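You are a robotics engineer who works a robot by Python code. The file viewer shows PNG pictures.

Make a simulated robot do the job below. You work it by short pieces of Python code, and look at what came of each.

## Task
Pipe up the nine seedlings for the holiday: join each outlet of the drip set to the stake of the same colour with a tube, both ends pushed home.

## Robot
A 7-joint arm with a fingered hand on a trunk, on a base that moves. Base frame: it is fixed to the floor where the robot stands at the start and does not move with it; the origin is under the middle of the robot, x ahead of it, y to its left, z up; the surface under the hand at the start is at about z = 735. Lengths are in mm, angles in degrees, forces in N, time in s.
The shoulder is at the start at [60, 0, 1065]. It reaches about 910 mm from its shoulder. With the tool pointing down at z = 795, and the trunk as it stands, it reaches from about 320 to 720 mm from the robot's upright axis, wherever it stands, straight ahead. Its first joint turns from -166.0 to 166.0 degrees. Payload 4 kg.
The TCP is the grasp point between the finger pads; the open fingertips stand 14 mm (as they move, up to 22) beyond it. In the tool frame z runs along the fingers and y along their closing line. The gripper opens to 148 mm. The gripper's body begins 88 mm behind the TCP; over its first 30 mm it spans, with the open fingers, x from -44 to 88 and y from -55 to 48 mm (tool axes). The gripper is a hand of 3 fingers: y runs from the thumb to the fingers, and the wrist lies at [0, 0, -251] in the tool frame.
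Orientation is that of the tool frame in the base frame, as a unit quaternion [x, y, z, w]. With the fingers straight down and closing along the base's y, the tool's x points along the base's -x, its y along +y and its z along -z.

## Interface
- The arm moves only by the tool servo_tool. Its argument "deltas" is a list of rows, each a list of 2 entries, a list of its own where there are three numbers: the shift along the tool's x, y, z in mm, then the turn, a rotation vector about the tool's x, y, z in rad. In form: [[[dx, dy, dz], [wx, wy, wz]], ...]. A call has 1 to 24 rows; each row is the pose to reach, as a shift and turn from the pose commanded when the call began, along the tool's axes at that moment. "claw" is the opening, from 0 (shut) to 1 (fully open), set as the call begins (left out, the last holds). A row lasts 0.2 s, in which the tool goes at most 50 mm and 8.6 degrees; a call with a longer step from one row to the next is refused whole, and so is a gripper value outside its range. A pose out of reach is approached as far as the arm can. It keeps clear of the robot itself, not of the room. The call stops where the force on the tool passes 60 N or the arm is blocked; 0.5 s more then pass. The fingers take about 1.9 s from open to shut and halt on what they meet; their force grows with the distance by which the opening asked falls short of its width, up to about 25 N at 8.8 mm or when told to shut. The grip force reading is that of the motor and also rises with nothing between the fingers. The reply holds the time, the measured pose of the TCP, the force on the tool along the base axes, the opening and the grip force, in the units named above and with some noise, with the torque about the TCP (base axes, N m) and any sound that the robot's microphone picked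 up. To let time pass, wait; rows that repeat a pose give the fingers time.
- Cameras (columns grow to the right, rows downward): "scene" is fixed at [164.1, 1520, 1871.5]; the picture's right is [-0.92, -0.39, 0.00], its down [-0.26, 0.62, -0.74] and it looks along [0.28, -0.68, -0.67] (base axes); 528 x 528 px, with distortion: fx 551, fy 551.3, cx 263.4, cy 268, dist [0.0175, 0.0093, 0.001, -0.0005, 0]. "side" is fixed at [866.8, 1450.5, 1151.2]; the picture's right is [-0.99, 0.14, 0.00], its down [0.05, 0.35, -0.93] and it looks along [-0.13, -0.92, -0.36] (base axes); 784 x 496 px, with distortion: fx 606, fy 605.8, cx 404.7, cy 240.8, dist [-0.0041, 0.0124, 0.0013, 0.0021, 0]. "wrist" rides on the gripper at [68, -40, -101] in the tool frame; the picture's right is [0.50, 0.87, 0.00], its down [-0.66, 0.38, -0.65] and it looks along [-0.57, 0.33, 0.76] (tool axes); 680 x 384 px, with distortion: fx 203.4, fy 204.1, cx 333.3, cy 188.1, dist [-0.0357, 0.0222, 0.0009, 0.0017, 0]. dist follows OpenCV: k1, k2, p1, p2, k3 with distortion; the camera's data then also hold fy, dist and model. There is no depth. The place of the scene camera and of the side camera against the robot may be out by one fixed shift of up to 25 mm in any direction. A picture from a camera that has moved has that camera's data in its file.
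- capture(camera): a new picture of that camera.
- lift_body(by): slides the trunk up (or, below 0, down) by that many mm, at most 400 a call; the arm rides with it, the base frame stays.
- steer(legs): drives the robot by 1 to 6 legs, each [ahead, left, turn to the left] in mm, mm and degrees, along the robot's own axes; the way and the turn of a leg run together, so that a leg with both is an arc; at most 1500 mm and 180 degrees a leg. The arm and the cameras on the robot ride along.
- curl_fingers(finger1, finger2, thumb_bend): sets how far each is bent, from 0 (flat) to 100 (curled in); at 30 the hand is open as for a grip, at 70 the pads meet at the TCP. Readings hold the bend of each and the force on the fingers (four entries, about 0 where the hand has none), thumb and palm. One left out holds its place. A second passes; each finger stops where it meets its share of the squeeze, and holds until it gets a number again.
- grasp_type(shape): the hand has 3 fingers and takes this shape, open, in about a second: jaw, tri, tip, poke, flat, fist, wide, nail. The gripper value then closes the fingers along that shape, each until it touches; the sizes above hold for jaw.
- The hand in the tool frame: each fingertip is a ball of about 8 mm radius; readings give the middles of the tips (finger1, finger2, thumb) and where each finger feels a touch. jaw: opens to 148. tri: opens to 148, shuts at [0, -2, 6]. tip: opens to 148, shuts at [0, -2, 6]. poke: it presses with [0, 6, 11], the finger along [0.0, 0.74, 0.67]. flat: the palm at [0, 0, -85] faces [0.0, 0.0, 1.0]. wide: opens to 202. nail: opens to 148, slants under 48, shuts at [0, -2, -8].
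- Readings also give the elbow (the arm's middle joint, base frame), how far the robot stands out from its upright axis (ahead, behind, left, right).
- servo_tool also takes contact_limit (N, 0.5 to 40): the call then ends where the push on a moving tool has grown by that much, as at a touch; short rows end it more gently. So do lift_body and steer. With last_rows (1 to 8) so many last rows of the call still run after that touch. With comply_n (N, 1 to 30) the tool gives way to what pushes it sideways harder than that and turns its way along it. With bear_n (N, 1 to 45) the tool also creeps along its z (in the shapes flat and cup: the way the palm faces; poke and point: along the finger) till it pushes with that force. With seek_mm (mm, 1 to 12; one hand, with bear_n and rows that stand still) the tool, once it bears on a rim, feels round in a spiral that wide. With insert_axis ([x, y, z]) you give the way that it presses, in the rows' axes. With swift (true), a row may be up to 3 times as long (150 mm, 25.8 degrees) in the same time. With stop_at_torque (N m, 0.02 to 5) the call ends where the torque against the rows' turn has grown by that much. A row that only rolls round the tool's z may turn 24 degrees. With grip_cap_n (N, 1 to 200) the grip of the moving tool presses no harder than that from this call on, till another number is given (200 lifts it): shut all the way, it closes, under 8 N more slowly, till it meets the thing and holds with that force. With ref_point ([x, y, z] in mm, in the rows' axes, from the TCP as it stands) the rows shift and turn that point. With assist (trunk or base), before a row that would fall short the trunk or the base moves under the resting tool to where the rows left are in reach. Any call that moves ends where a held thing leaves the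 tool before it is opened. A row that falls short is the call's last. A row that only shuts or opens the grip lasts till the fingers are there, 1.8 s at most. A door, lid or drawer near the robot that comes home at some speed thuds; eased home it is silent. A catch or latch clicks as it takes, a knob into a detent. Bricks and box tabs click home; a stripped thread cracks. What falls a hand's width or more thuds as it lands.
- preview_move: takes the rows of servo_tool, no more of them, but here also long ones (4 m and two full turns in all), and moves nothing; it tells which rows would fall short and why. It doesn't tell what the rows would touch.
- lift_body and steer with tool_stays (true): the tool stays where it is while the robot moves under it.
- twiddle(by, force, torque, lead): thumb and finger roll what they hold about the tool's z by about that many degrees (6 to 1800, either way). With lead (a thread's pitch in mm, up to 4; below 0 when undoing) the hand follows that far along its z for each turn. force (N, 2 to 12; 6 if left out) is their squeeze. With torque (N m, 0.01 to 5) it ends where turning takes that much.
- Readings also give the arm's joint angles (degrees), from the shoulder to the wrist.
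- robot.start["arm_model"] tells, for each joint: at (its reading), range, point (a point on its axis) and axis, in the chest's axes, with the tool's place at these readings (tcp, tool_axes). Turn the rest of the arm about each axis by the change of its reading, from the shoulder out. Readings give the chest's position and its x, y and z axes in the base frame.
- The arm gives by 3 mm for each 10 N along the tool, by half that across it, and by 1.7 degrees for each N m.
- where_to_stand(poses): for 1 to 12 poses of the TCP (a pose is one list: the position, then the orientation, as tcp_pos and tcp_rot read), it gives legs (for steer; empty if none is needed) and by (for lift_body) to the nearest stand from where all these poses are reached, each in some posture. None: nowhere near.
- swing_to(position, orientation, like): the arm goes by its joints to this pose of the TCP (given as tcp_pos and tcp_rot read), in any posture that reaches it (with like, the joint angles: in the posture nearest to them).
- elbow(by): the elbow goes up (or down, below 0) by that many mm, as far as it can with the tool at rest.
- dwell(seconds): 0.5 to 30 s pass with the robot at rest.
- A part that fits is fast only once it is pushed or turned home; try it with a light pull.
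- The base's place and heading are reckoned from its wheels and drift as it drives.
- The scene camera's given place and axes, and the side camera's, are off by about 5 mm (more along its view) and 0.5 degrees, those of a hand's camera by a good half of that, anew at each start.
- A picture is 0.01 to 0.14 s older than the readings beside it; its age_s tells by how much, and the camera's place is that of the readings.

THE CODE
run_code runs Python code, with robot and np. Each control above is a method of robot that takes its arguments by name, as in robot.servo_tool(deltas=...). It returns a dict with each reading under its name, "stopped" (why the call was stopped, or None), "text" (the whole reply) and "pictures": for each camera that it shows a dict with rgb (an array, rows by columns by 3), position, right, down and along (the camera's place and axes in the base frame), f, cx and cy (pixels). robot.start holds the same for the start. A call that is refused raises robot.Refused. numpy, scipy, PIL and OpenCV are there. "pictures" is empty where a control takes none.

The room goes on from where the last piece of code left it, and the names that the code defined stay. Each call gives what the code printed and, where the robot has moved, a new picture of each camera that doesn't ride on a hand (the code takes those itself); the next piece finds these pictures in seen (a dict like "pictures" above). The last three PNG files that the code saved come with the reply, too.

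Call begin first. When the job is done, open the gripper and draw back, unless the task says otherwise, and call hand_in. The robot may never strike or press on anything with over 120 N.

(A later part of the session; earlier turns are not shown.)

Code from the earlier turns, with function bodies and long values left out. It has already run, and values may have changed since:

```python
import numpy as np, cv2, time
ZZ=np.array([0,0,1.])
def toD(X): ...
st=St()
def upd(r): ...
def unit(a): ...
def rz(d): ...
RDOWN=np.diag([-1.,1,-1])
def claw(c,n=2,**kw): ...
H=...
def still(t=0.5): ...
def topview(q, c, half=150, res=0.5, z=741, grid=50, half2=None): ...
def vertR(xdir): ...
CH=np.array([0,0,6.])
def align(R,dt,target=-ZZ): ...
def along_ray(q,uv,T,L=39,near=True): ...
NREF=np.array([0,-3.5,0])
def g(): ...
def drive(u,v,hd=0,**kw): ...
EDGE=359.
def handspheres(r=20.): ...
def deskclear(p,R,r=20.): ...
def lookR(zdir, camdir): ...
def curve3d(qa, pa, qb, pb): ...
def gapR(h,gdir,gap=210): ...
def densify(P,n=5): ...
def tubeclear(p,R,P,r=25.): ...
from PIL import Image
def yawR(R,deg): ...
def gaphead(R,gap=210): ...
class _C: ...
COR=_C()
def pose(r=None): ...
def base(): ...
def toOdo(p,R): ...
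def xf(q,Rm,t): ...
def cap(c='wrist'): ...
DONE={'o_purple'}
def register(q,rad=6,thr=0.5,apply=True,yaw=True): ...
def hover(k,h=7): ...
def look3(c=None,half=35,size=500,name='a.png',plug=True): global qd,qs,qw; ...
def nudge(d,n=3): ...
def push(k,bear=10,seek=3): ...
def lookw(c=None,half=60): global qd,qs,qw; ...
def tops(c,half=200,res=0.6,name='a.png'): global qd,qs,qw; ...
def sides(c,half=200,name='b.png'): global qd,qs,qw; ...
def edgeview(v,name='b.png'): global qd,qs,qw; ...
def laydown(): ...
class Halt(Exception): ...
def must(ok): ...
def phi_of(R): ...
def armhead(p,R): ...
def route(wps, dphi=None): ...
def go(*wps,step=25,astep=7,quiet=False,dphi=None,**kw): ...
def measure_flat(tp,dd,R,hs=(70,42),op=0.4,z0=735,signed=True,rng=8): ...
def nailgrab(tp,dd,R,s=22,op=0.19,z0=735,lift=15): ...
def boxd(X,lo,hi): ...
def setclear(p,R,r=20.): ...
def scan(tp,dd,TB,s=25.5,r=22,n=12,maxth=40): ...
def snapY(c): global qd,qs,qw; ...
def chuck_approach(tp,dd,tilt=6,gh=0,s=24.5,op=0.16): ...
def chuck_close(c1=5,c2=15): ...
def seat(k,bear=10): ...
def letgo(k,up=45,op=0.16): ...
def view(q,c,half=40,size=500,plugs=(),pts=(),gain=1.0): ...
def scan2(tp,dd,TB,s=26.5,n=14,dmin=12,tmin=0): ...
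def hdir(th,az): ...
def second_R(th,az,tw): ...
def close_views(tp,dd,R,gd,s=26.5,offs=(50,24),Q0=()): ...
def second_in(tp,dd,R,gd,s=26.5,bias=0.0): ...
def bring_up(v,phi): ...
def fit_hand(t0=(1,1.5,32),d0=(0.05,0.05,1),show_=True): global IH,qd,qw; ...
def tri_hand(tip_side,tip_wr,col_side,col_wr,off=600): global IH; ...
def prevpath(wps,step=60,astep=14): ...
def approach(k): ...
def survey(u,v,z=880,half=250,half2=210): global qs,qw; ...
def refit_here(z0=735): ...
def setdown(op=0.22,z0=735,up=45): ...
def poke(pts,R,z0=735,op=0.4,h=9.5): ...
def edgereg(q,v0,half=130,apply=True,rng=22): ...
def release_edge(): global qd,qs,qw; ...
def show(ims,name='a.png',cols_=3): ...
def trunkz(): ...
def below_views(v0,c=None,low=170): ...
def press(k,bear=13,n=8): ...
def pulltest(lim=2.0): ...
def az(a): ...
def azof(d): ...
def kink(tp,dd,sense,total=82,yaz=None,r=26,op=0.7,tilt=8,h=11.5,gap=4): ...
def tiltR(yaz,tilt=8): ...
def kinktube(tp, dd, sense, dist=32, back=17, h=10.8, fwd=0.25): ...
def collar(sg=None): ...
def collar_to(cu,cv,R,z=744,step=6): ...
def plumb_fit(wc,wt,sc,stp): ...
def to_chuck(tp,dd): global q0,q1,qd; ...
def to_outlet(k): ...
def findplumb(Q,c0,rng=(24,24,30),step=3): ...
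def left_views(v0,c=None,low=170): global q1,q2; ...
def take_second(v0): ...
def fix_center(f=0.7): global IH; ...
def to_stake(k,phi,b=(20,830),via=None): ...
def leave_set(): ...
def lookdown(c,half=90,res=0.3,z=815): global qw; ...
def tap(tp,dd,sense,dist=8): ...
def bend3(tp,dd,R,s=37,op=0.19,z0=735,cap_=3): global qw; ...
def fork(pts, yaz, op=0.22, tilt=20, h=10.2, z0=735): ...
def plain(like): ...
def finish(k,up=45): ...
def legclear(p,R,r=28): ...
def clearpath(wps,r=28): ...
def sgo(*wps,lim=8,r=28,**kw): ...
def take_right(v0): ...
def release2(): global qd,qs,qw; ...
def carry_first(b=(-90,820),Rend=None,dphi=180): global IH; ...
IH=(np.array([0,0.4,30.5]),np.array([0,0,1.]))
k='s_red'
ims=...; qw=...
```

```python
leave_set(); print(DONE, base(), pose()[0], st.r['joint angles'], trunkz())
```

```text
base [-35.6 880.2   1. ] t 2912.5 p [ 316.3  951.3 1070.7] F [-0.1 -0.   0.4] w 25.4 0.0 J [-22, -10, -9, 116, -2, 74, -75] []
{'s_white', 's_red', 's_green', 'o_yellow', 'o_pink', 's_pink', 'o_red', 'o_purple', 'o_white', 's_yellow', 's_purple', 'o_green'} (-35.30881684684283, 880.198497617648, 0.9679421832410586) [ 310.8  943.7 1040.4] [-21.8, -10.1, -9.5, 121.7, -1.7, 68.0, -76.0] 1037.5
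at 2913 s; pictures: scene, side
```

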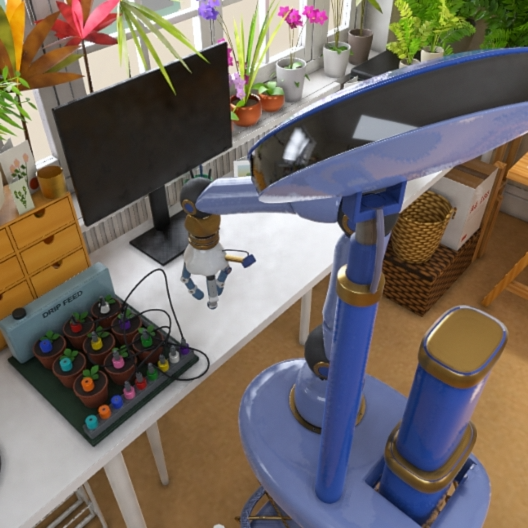

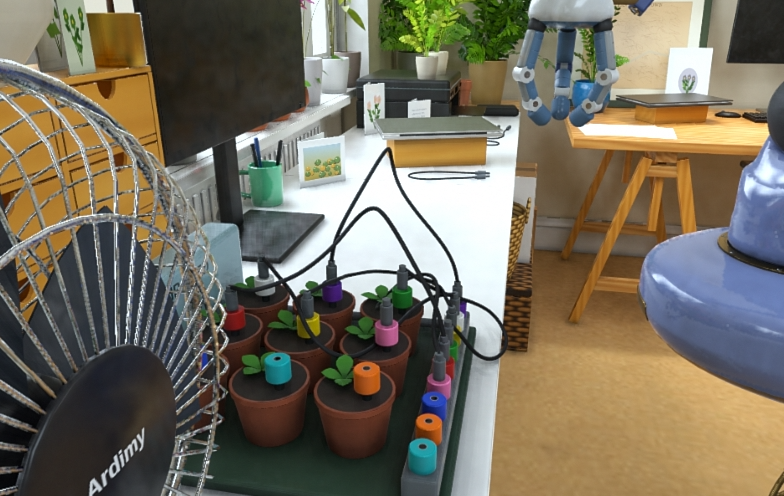

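```python
print(CH)
for vv in (1132,1168):
  c=np.array([408,vv,490.])
  for th in (38,44):
    for az_ in (-145,-130,-120,-110):
        row=[]
        for tw in (-45,-30,-15,0,15,30):
            R,gd=second_R(th,az_,tw); p=c-R@CH
            row.append((int(legclear(p,R,28)),int(legclear(p,R,21))))
        print(vv,th,az_,'desk %d'%deskclear(p,R,28)[0],row)
R,gd=second_R(38,-130,-15); print(gd, azof(gd) if 'azof' in globals() else '')
for tw in (-30,0,30):
    R,gd=second_R(38,-130,tw); print(tw,np.degrees(np.arctan2(gd[1],gd[0])))
```

```text
[0. 0. 6.]
1132 38 -145 desk 36 [(36, 39), (29, 33), (23, 29), (20, 24), (19, 22), (23, 26)]
1132 38 -130 desk 16 [(43, 45), (37, 41), (32, 36), (26, 32), (24, 30), (26, 30)]
1132 38 -120 desk -5 [(44, 46), (42, 44), (36, 40), (32, 36), (27, 33), (27, 32)]
1132 38 -110 desk -24 [(40, 44), (47, 48), (41, 44), (36, 40), (32, 36), (28, 34)]
1132 44 -145 desk 57 [(35, 39), (30, 34), (24, 30), (22, 28), (23, 27), (28, 31)]
1132 44 -130 desk 34 [(43, 45), (37, 41), (33, 37), (29, 34), (27, 32), (28, 34)]
1132 44 -120 desk 12 [(45, 47), (42, 44), (37, 41), (33, 38), (30, 35), (30, 35)]
1132 44 -110 desk -5 [(42, 45), (47, 48), (42, 44), (37, 41), (34, 39), (32, 37)]
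1168 38 -145 desk 36 [(1, 4), (-4, 0), (-9, -5), (-14, -8), (-14, -11), (-12, -9)]
1168 38 -130 desk 16 [(9, 10), (2, 5), (-2, 1), (-7, -2), (-11, -5), (-9, -5)]
1168 38 -120 desk -5 [(12, 13), (8, 9), (2, 5), (-2, 1), (-7, -2), (-8, -3)]
1168 38 -110 desk -24 [(8, 10), (13, 13), (7, 8), (1, 4), (-3, 1), (-6, -1)]
1168 44 -145 desk 57 [(1, 4), (-3, 0), (-8, -4), (-12, -6), (-12, -5), (-7, -4)]
1168 44 -130 desk 34 [(8, 9), (3, 5), (-1, 2), (-5, 0), (-8, -2), (-6, -1)]
1168 44 -120 desk 12 [(13, 13), (8, 9), (2, 5), (-1, 2), (-4, 0), (-5, 0)]
1168 44 -110 desk -5 [(9, 11), (13, 13), (7, 9), (2, 5), (-1, 3), (-3, 1)]
[0.3 0.7 0.6] 68.77969753177128
-30 86.2290406400372
0 49.99999999999999
30 13.770959359962804
at 2913 s; pictures: none, as the robot has not moved
```

```python
drive(-20,260); survey(430,150,z=900,half=230,half2=200); print(st.r['joint angles'])
```

```text
base [-27.6 267.1   0.6] t 2917.2 p [ 320.   328.3 1040.1] F [ 0.2 -0.3 -0.1] w 25.4 0.0 J [-22, -10, -10, 122, -2, 68, -76] []
t 2921.6 p [428.4 150.2 900.4] F [0.9 0.6 0.4] w 148.0 0.0 J [-1, 29, -22, 101, 8, 63, -83] []
[-1.5, 28.9, -22.2, 101.5, 7.7, 62.8, -82.7]
at 2922 s; pictures: scene, side, b.png
```

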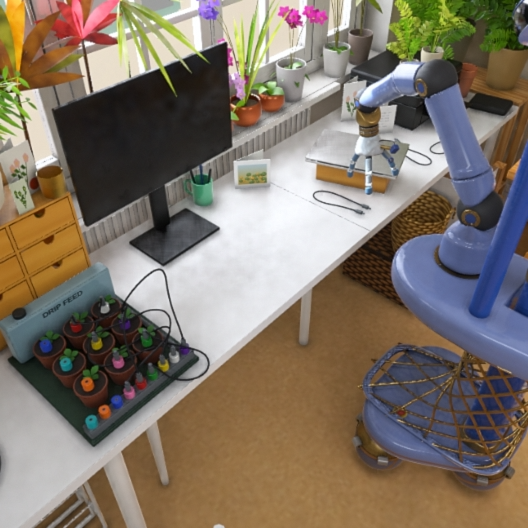

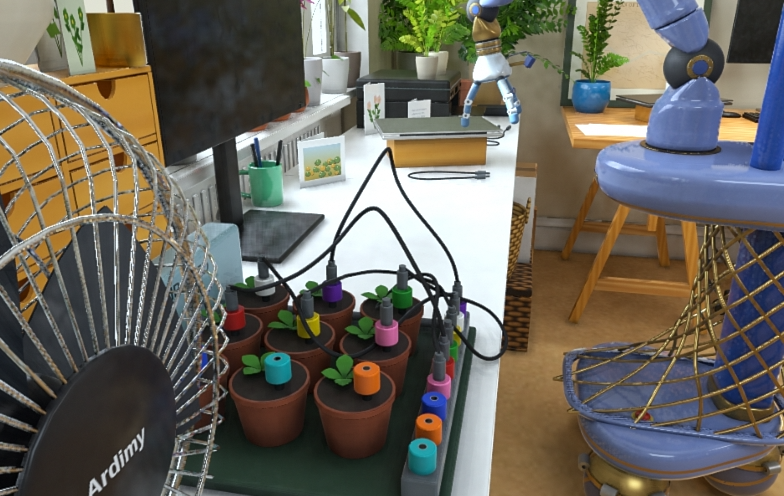

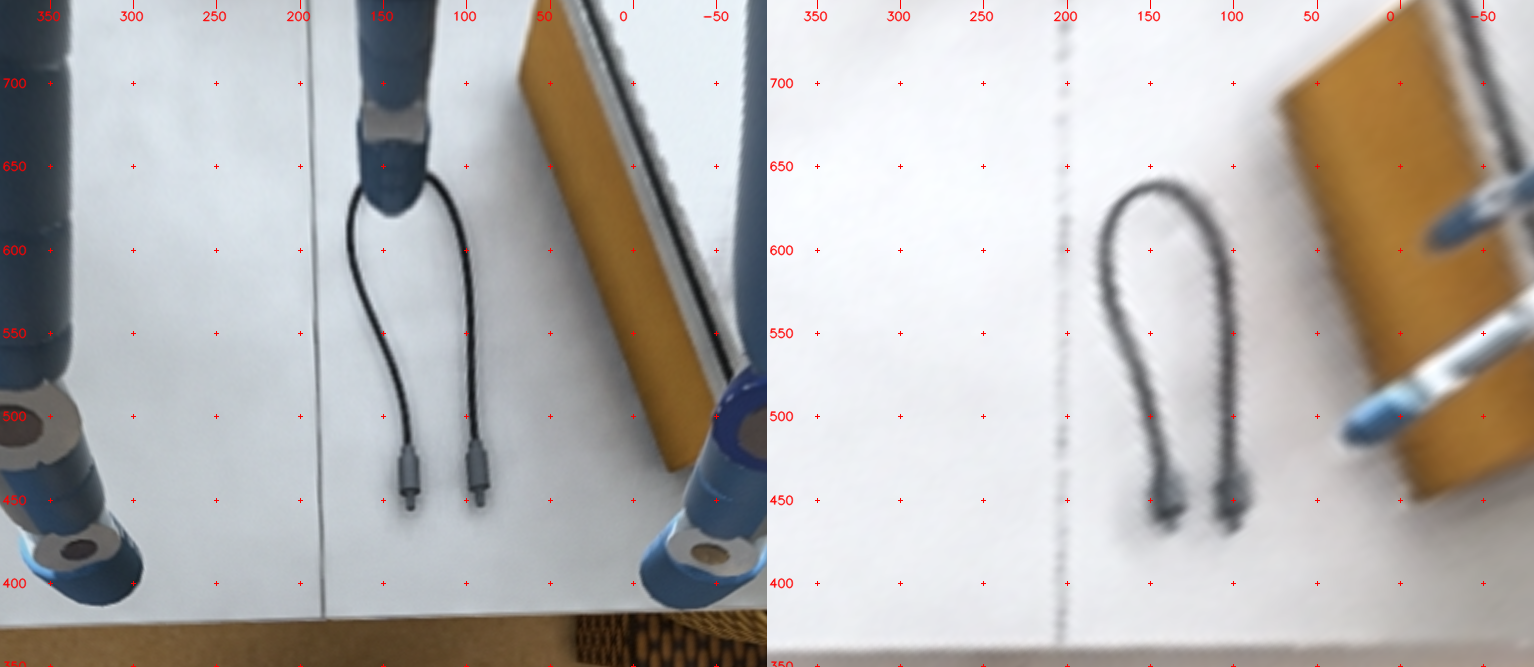

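```python
def edgefix(q,v0,rng=35,half=130,dv=0):
    x=edgereg(q,v0,half=half,apply=False,rng=rng)
    if x is None: return
    Rm=rz(np.degrees(np.arctan(x[1]))); a=np.array([x[0],v0,0]); b=np.array([EDGE,v0+dv,0]); t=b-Rm@a
    COR.R=Rm@COR.R; COR.t=Rm@COR.t+t
edgefix(qw,170,dv=10); qw=cap('wrist'); edgereg(qw,180,apply=False); print(base())
show([topview(qw,(500,150),half=120,res=0.4,half2=160)],'b.png')
```

```text
edge at 378.1 slope -1.41 deg, n=131, inside True, span 260
edge at 359.9 slope -0.00 deg, n=131, inside False, span 260
(-44.165654638029615, 287.3135623437256, -0.8392803441228178)
at 2922 s; pictures: b.png
```

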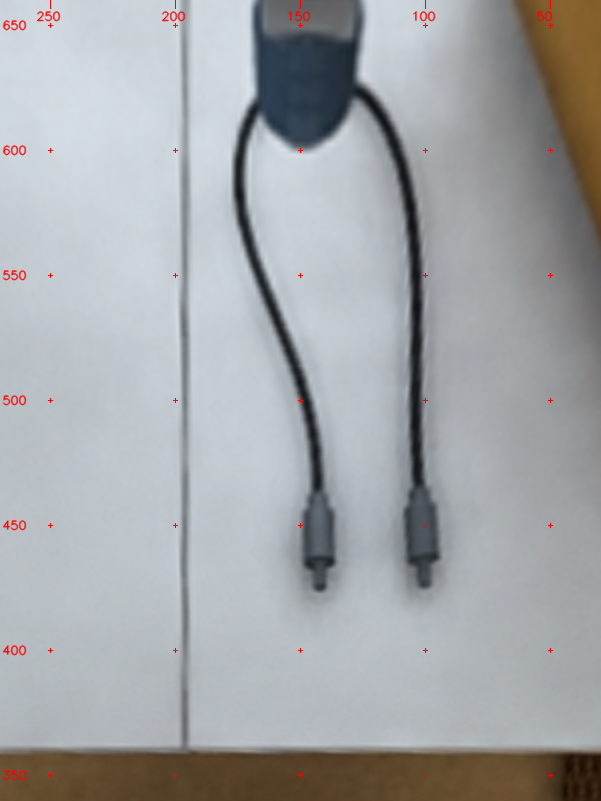

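```python
dd=unit([-1,-0.02,0]); R=vertR(dd); CS=-1
claw(0.4,n=2); tp,dd,s_=measure_flat((424,142),dd,R)
```

```text
[423.2 144.7 742. ] [-1.0, 0.02, 0.0] 4.32
[423.8 146.  742. ] [-1.0, 0.024, 0.0] 3.95
at 2928 s; pictures: scene, side, a.png
```

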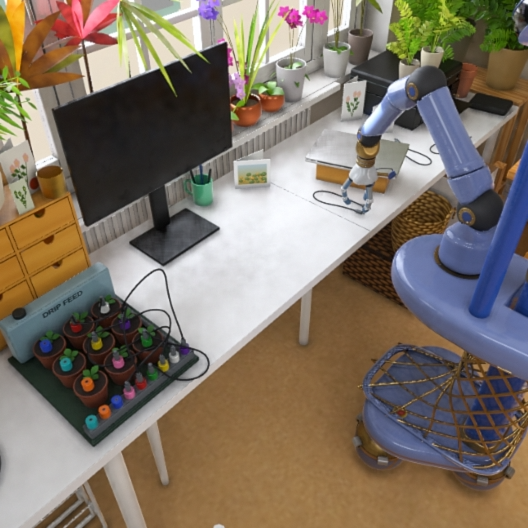

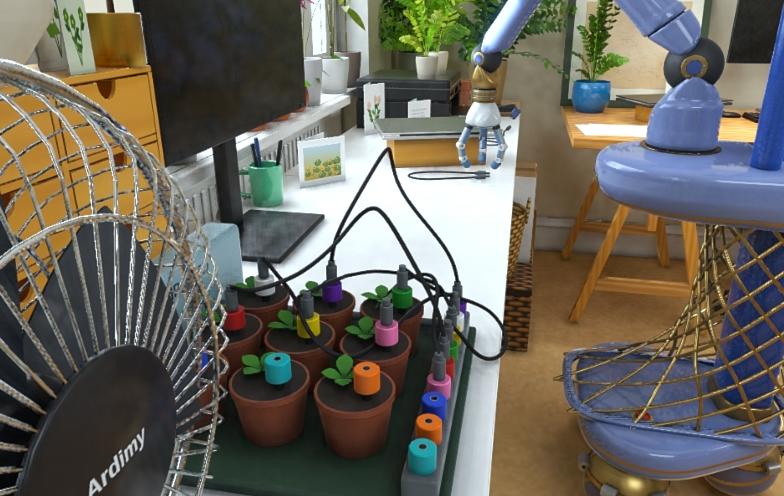

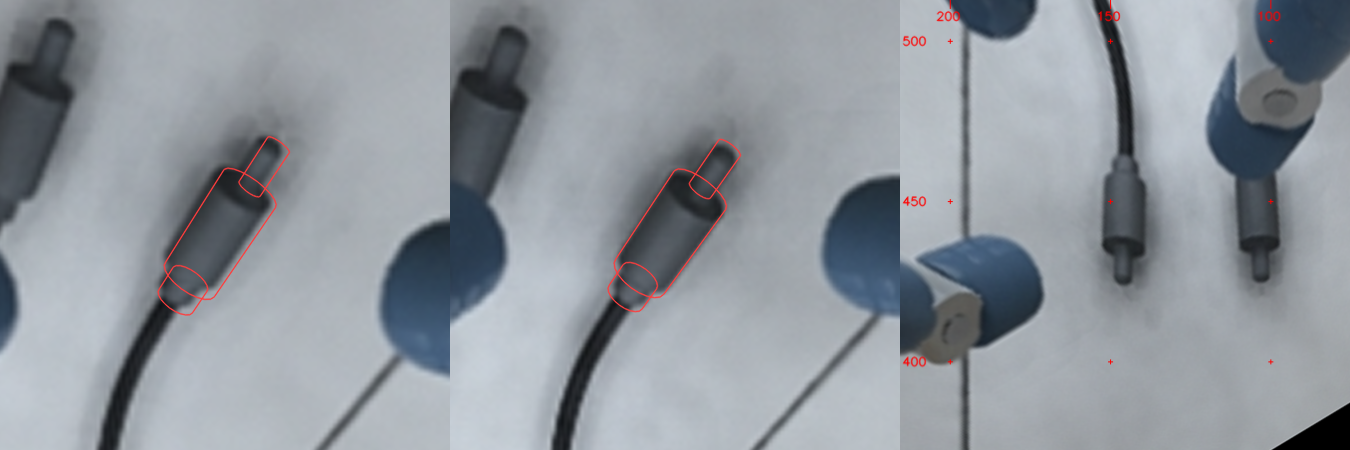

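```python
R=vertR(dd); ok=nailgrab(tp,dd,R,op=0.16,lift=10); print(ok); still(); qw=cap('wrist')
show([view(qw,pose()[0],50,500,gain=1.2),cv2.resize(topview(qw,(480,150),half=120,res=0.48),(500,500))],'a.png')
```

```text
touch z 6.6 [None, None, [0.9, -43.9, -6.4]]
too high or no touch
False
at 2938 s; pictures: scene, side, a.png
```

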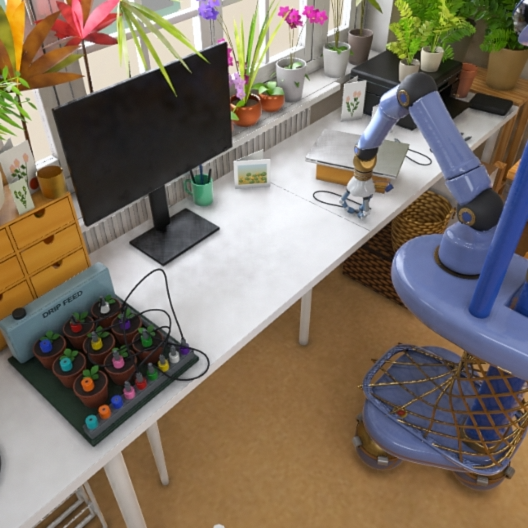

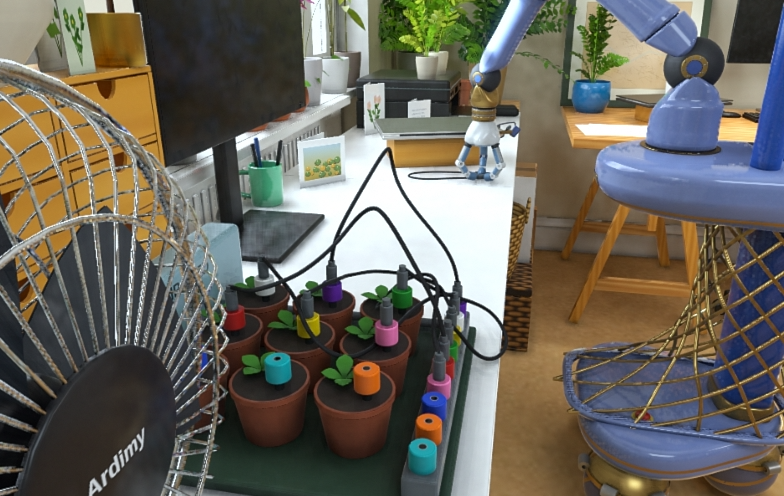

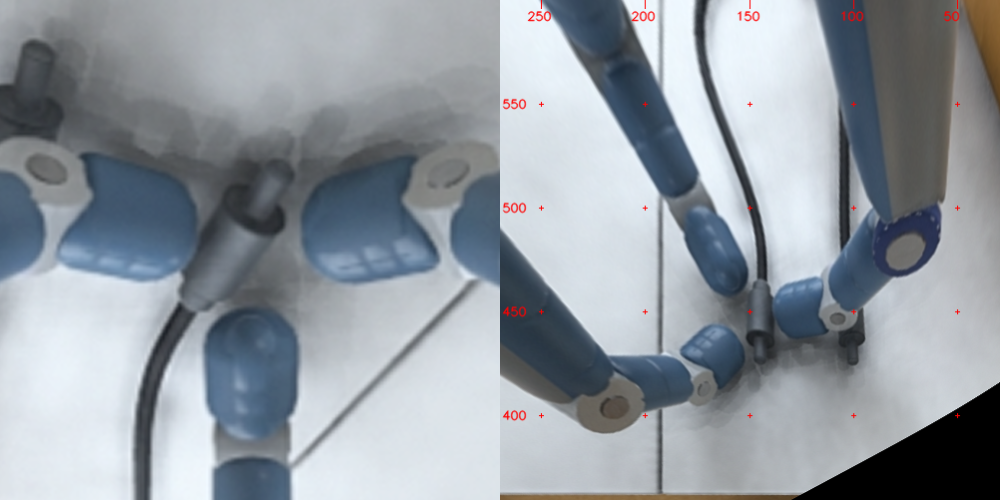

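```python
p,R=pose(); go((p+ZZ*30,R),step=8,quiet=True)
print(st.r['fingertips'],NREF)
```

```text
[[16.8, 10.2, -8.1], [-16.7, 10.2, -8.3], [-0.4, -19.9, -8.0]] [ 0.  -3.5  0. ]
at 2939 s; pictures: scene, side
```

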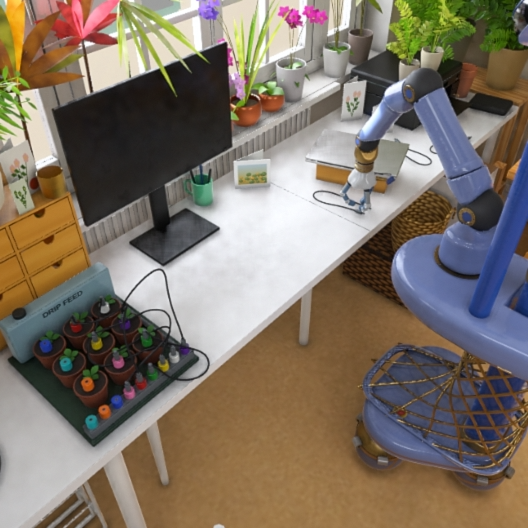

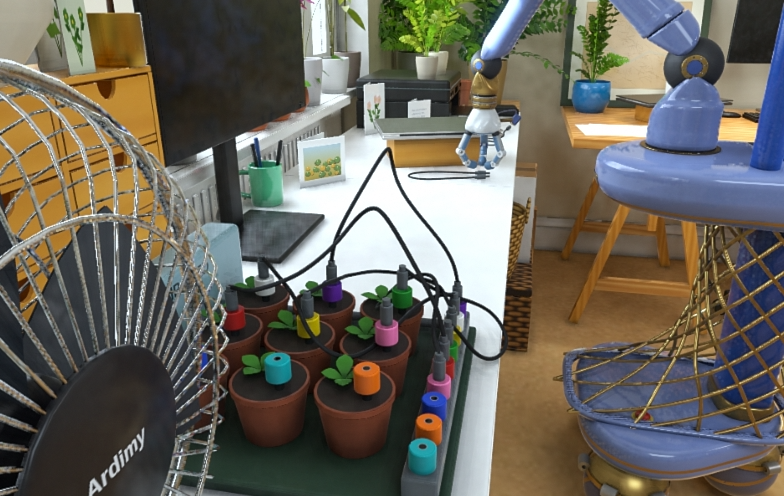

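```python
upd(robot.grasp_type(shape='jaw')); kinktube(tp,dd,-1,dist=48); lookdown((470,170),half=110,res=0.4)
```

```text
1.3762356924012795 [[479.0, 129.0], [480.0, 135.0], [469.0, 183.0]]
thumb [  0.8 -59.9   5.8]
down [1.4 1.  3.6]
at 2956 s; pictures: scene, side, a.png
```

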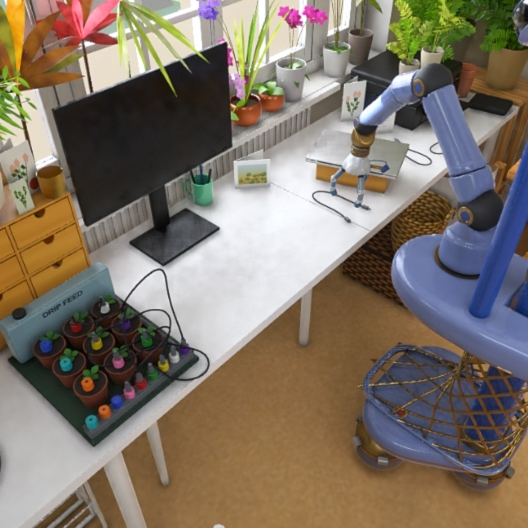

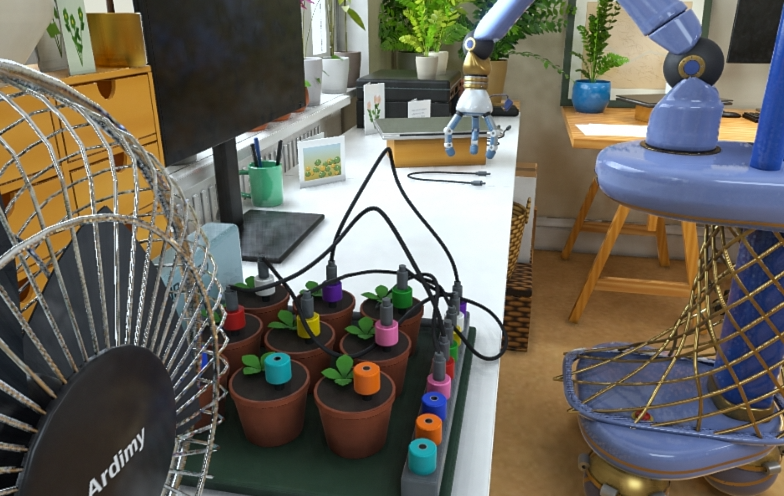

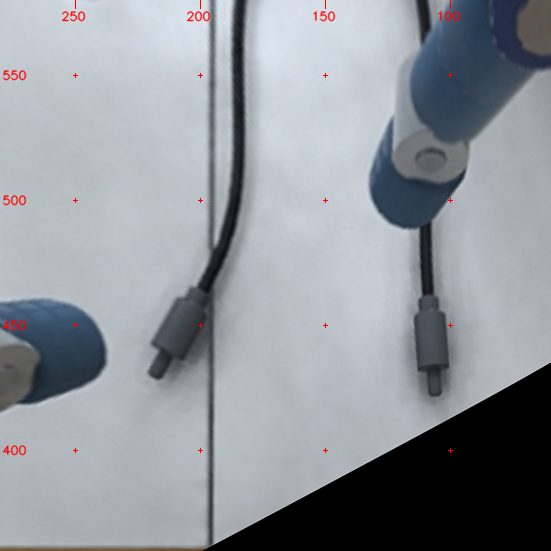

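```python
dd=unit([-0.88,0.48,0]); R=vertR(dd); CS=-1
tp,dd,s_=measure_flat((429,219),dd,R,hs=(60,42)); R=vertR(dd)
if s_>2.5:
    ok=nailgrab(tp,dd,R,lift=10); print(ok); still(); qw=cap('wrist')
    show([view(qw,pose()[0],50,500,gain=1.2),cv2.resize(topview(qw,(480,180),half=120,res=0.48),(500,500))],'b.png')
```

```text
[428.8 216.1 742. ] [-0.904, 0.428, 0.0] 4.2
[429.5 216.8 742. ] [-0.903, 0.43, 0.0] 4.12
touch z -0.2 [None, [-18.1, 6.1, -0.3], [0.9, -22.4, 0.1]]
w 16.0 [[11.5, 7.0, -10.4], [-11.8, 6.8, -8.9], [-0.2, -15.4, -9.4]] [2.1, 5.1, 0.1, 0.0, 6.3, 0.1] [[11.2, 0.9, -10.2], [-8.8, 2.3, -9.8], [-0.5, -11.4, -8.8]]
True
at 2975 s; pictures: scene, side, a.png, b.png
```

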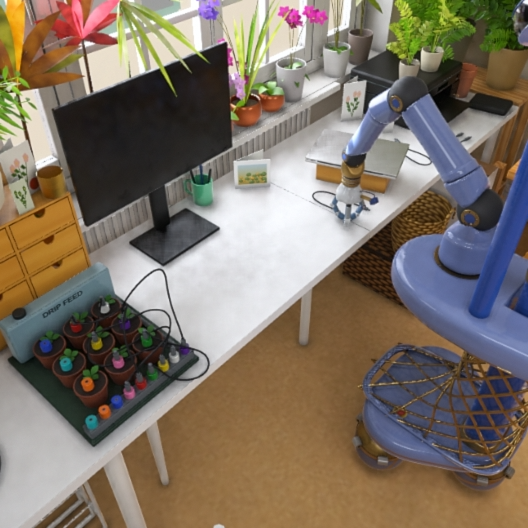

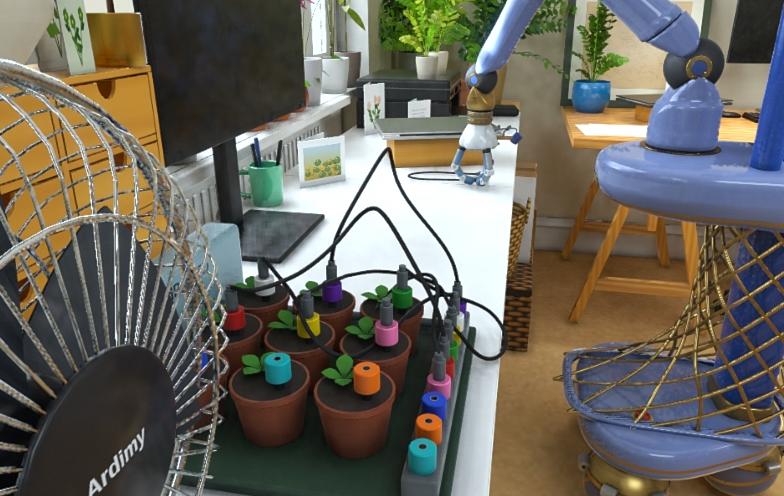

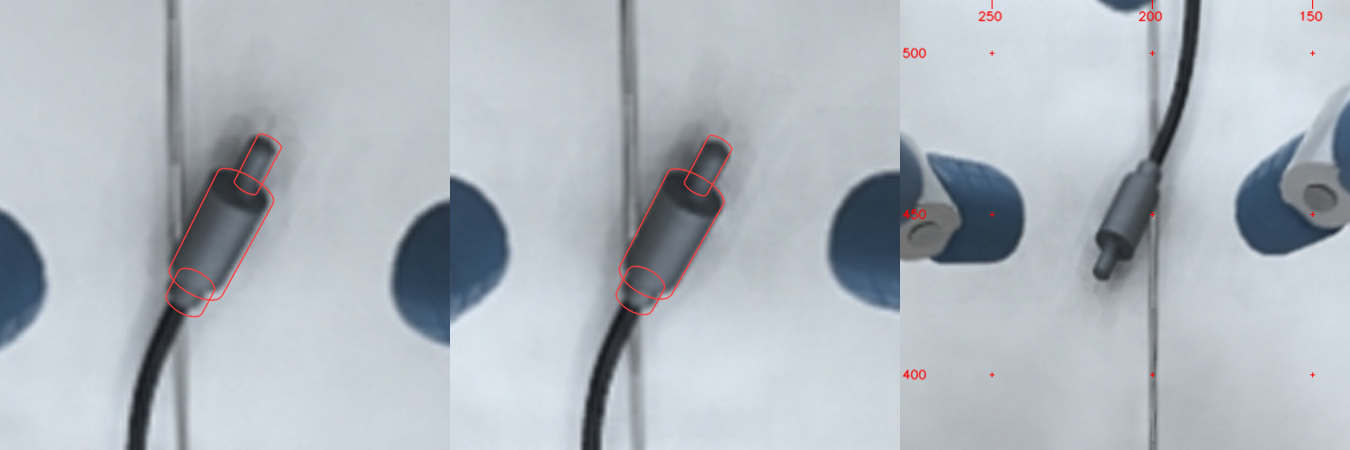

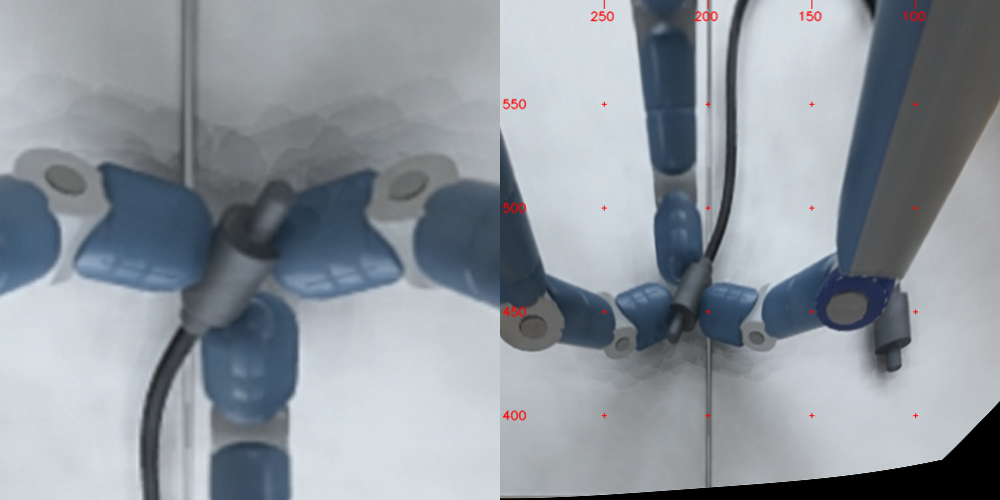

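```python
go(((440,400,747),RDOWN@rz(40)),((430,600,747),RDOWN@rz(45)),step=14,quiet=True); still(); g(); print(st.r['joint angles'])
tops((480,480),half=220,res=0.8)
```

```text
w 15.2 [[8.6, 5.9, -10.4], [-11.0, 8.5, -8.1], [-0.2, -15.4, -9.4]] [1.9, 4.6] 5.3
[-51.3, 52.6, -19.9, 89.9, 24.0, 41.5, -25.0]
at 2983 s; pictures: scene, side, a.png
```

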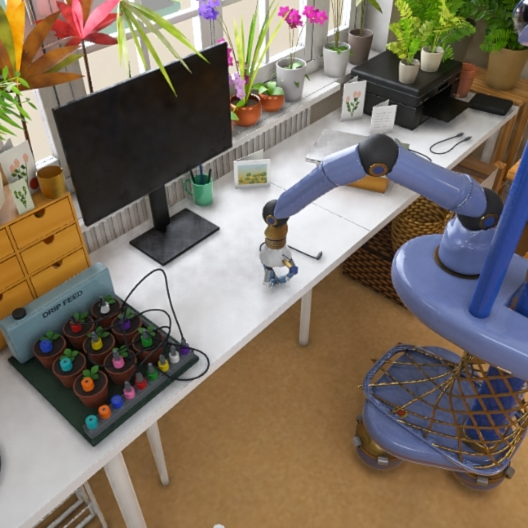

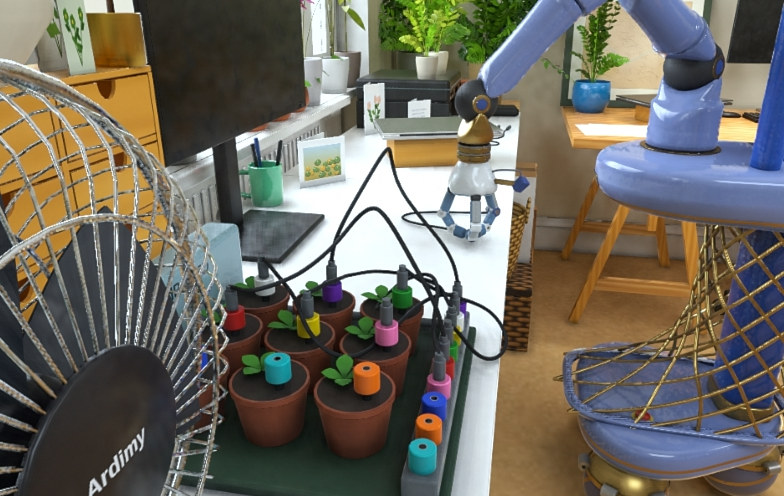

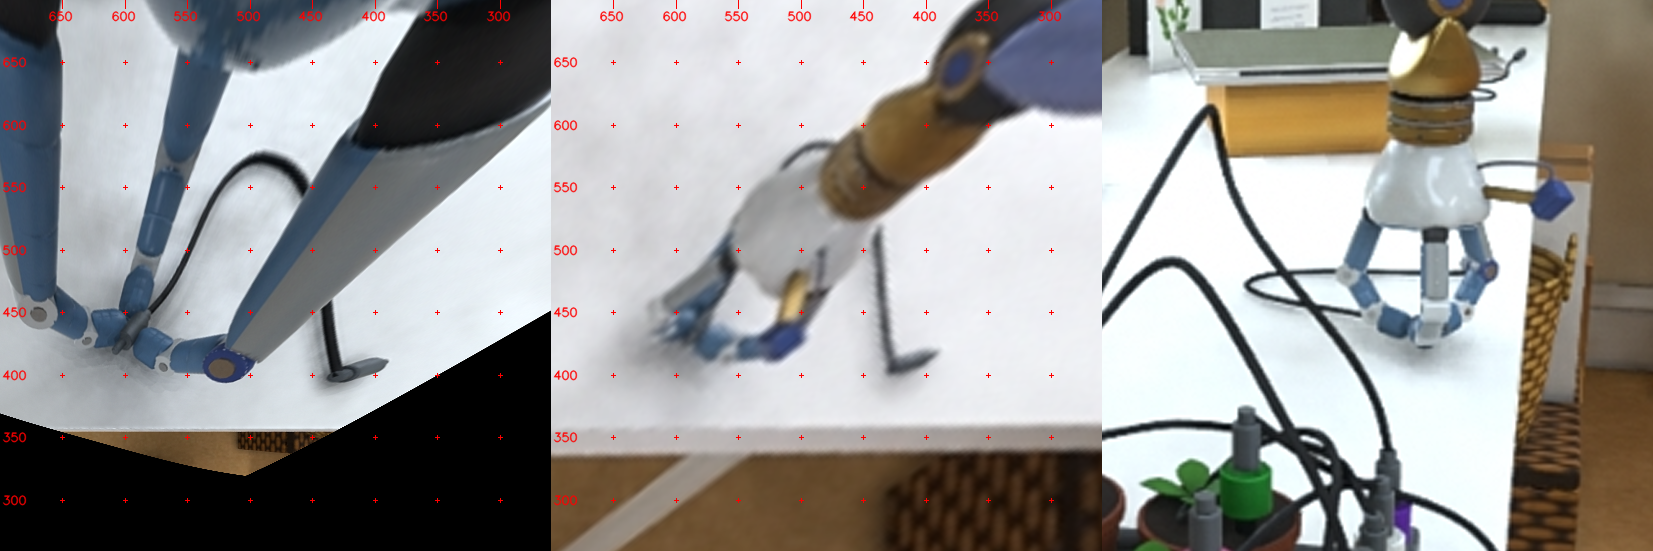

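```python
go(((375,612,747),RDOWN@rz(45)),step=8,quiet=True); still(); g()
tops((450,500),half=200,res=0.75)
```

```text
w 15.2 [[8.6, 5.9, -10.4], [-11.0, 8.5, -8.1], [-0.2, -15.4, -9.4]] [1.9, 4.6] 5.3
at 2985 s; pictures: scene, side, a.png
```

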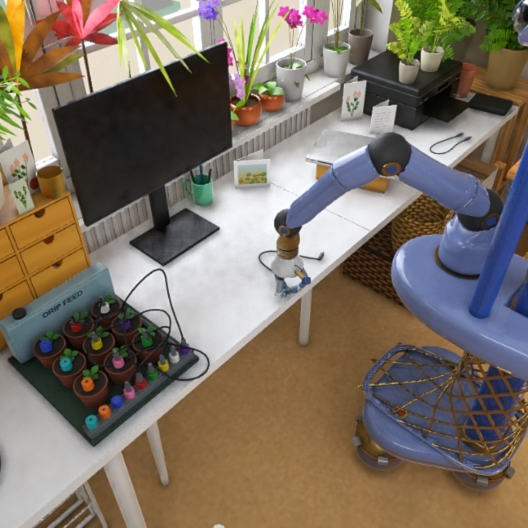

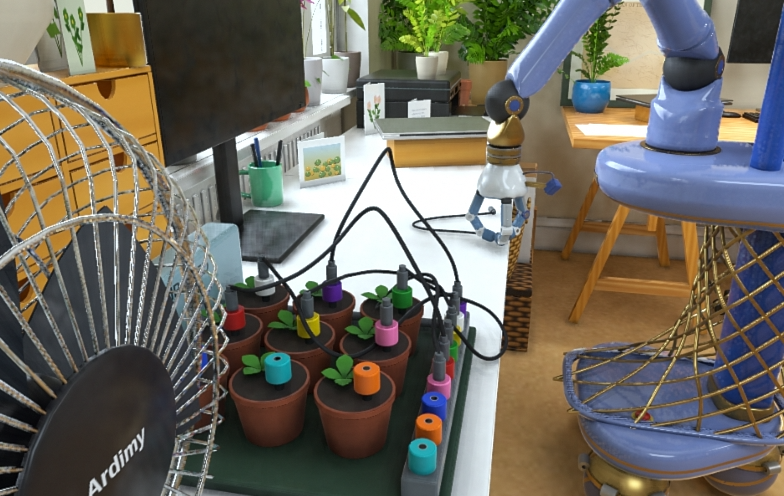

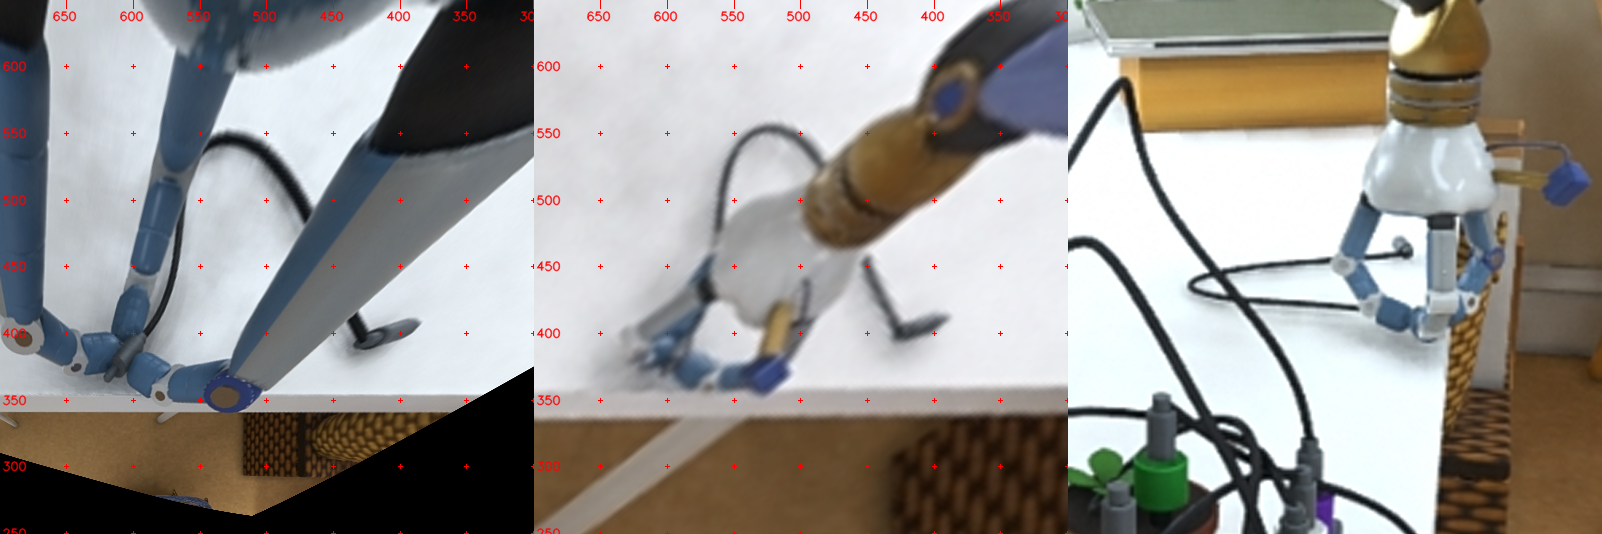

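```python
go(((440,612,747),RDOWN@rz(50)),step=8,quiet=True); setdown(up=70); upd(robot.grasp_type(shape='jaw')); claw(0.5,n=1)
p,R=pose(); go(((400,560,900),RDOWN@rz(90)),step=20,quiet=True); drive(-40,720,tool_stays=True)
go(((420,440,860),RDOWN@rz(180)),((410,425,830),RDOWN@rz(250)),step=20,astep=8,quiet=True); still(); print(st.r['joint angles'])
qw=cap('wrist'); edgereg(qw,430,apply=False); tops((450,500),half=200,res=0.75)
```

```text
base [-37.9 728.   -0.5] t 3006.7 p [403.1 565.7 900.5] F [ 0.1  0.3 -0.2] w 74.1 0.2 J [-16, 27, -47, 112, 25, 52, -44] []
[-5.3, 60.8, -67.2, 95.9, 60.6, 67.5, 80.8]
edge at 361.0 slope -0.04 deg, n=47, inside True, span 260
at 3012 s; pictures: scene, side, a.png
```

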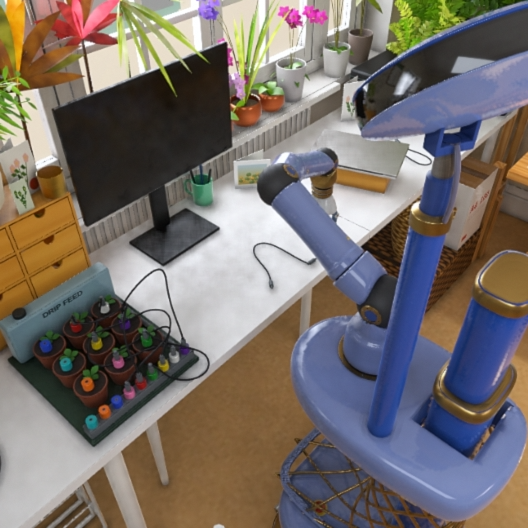

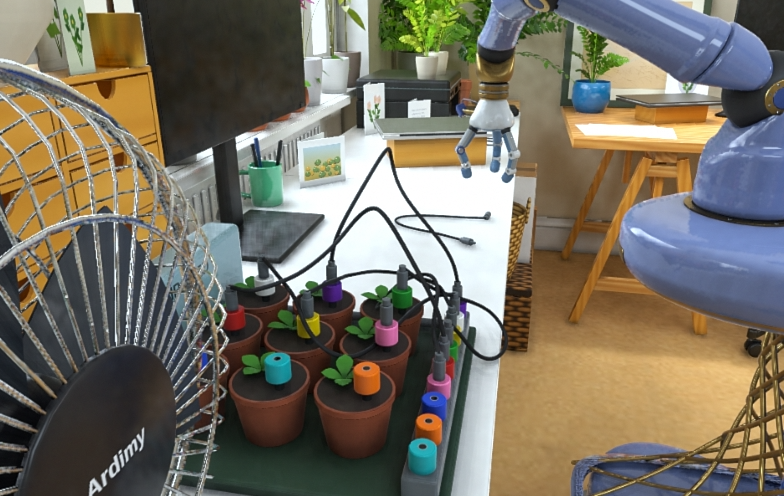

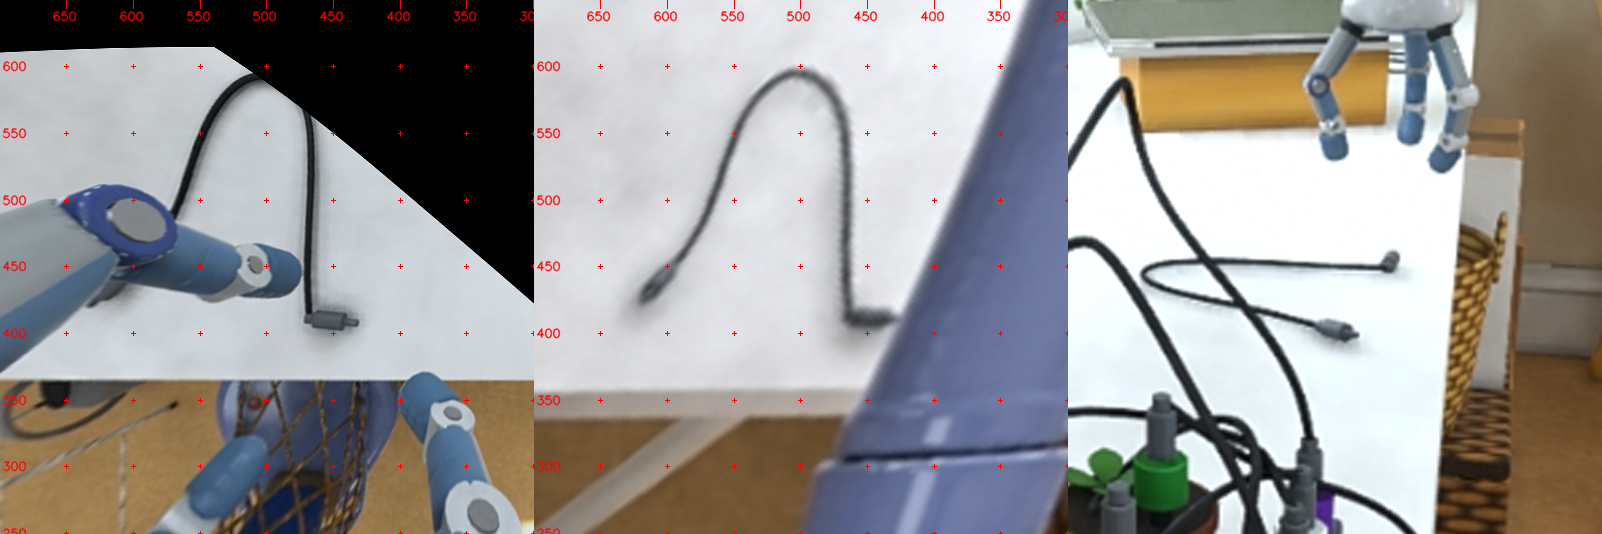

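```python
dd=unit([-0.08,-1,0]); R=vertR(dd); CS=-1
tp,dd,s_=measure_flat((408,431),dd,R,hs=(65,42)); R=vertR(dd); print(st.r['joint angles'],toD(st.r['elbow']))
if s_>2.5:
    ok=nailgrab(tp,dd,R,s=20,lift=9); print(ok); still(); qw=cap('wrist')
    show([view(qw,pose()[0],50,500,gain=1.2),cv2.resize(topview(qw,(440,480),half=120,res=0.48),(500,500))],'b.png')
```

```text
[405.9 430.5 742. ] [-0.126, -0.992, 0.0] 4.19
[405.  431.3 742. ] [-0.115, -0.993, 0.0] 3.98
[-9.6, 65.6, -66.8, 101.4, 68.0, 64.5, 102.2] [ 325.9  743.5 1164.7]
touch z -0.9 [None, [-17.0, 10.3, -0.9], [0.0, -22.1, -0.1]]
w 15.0 [[10.8, 6.5, -9.0], [-11.8, 6.8, -9.3], [0.1, -16.2, -8.2]] [2.8, 4.6, 0.0, 0.1, 6.2, 0.1] [[11.2, 1.3, -8.5], [-10.2, 3.0, -7.9], [1.2, -10.8, -7.3]]
True
at 3030 s; pictures: scene, side, a.png, b.png
```

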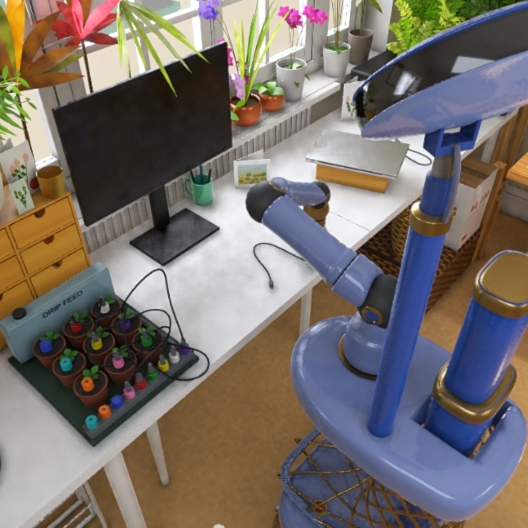

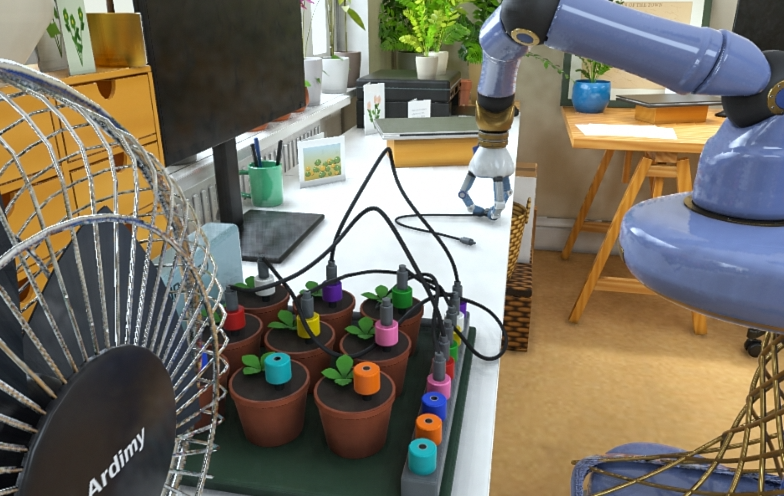

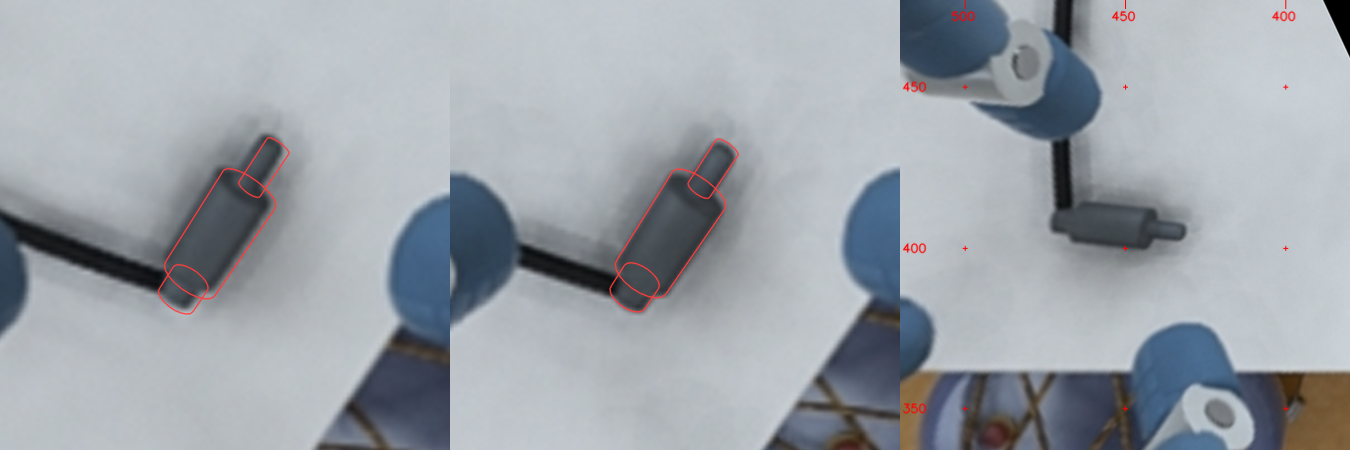

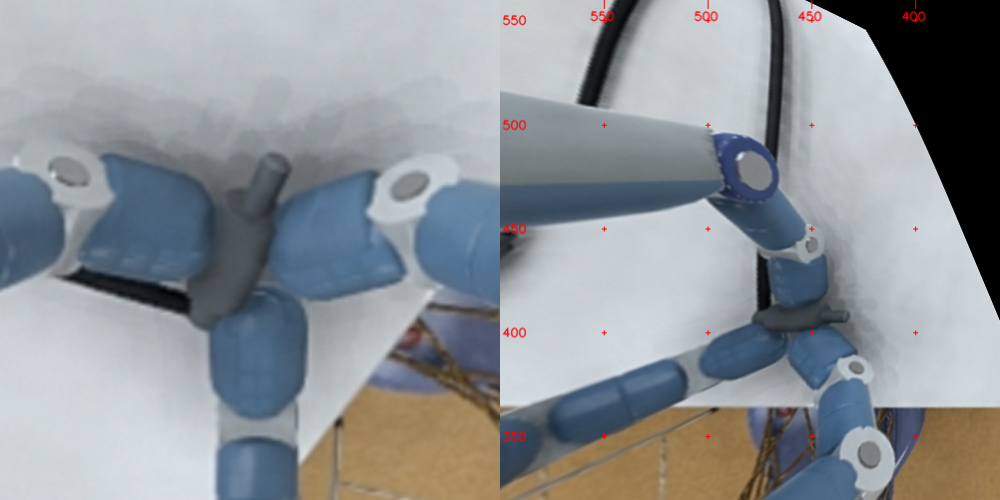

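```python
qw=cap('wrist'); edgereg(qw,450,half=90)
collar_to(360,476,R); collar_to(316,492,R); still(); g(); tops((430,520),half=170,res=0.65)
```

```text
edge at 359.8 slope 0.07 deg, n=39, inside True, span 162
collar [359.7 476.3 753. ]
collar [317.  489.6 751.4]
w 14.2 [[10.2, 6.7, -10.3], [-11.8, 7.9, -8.8], [0.1, -16.2, -8.2]] [2.6, 4.5] 5.7
at 3035 s; pictures: scene, side, a.png
```

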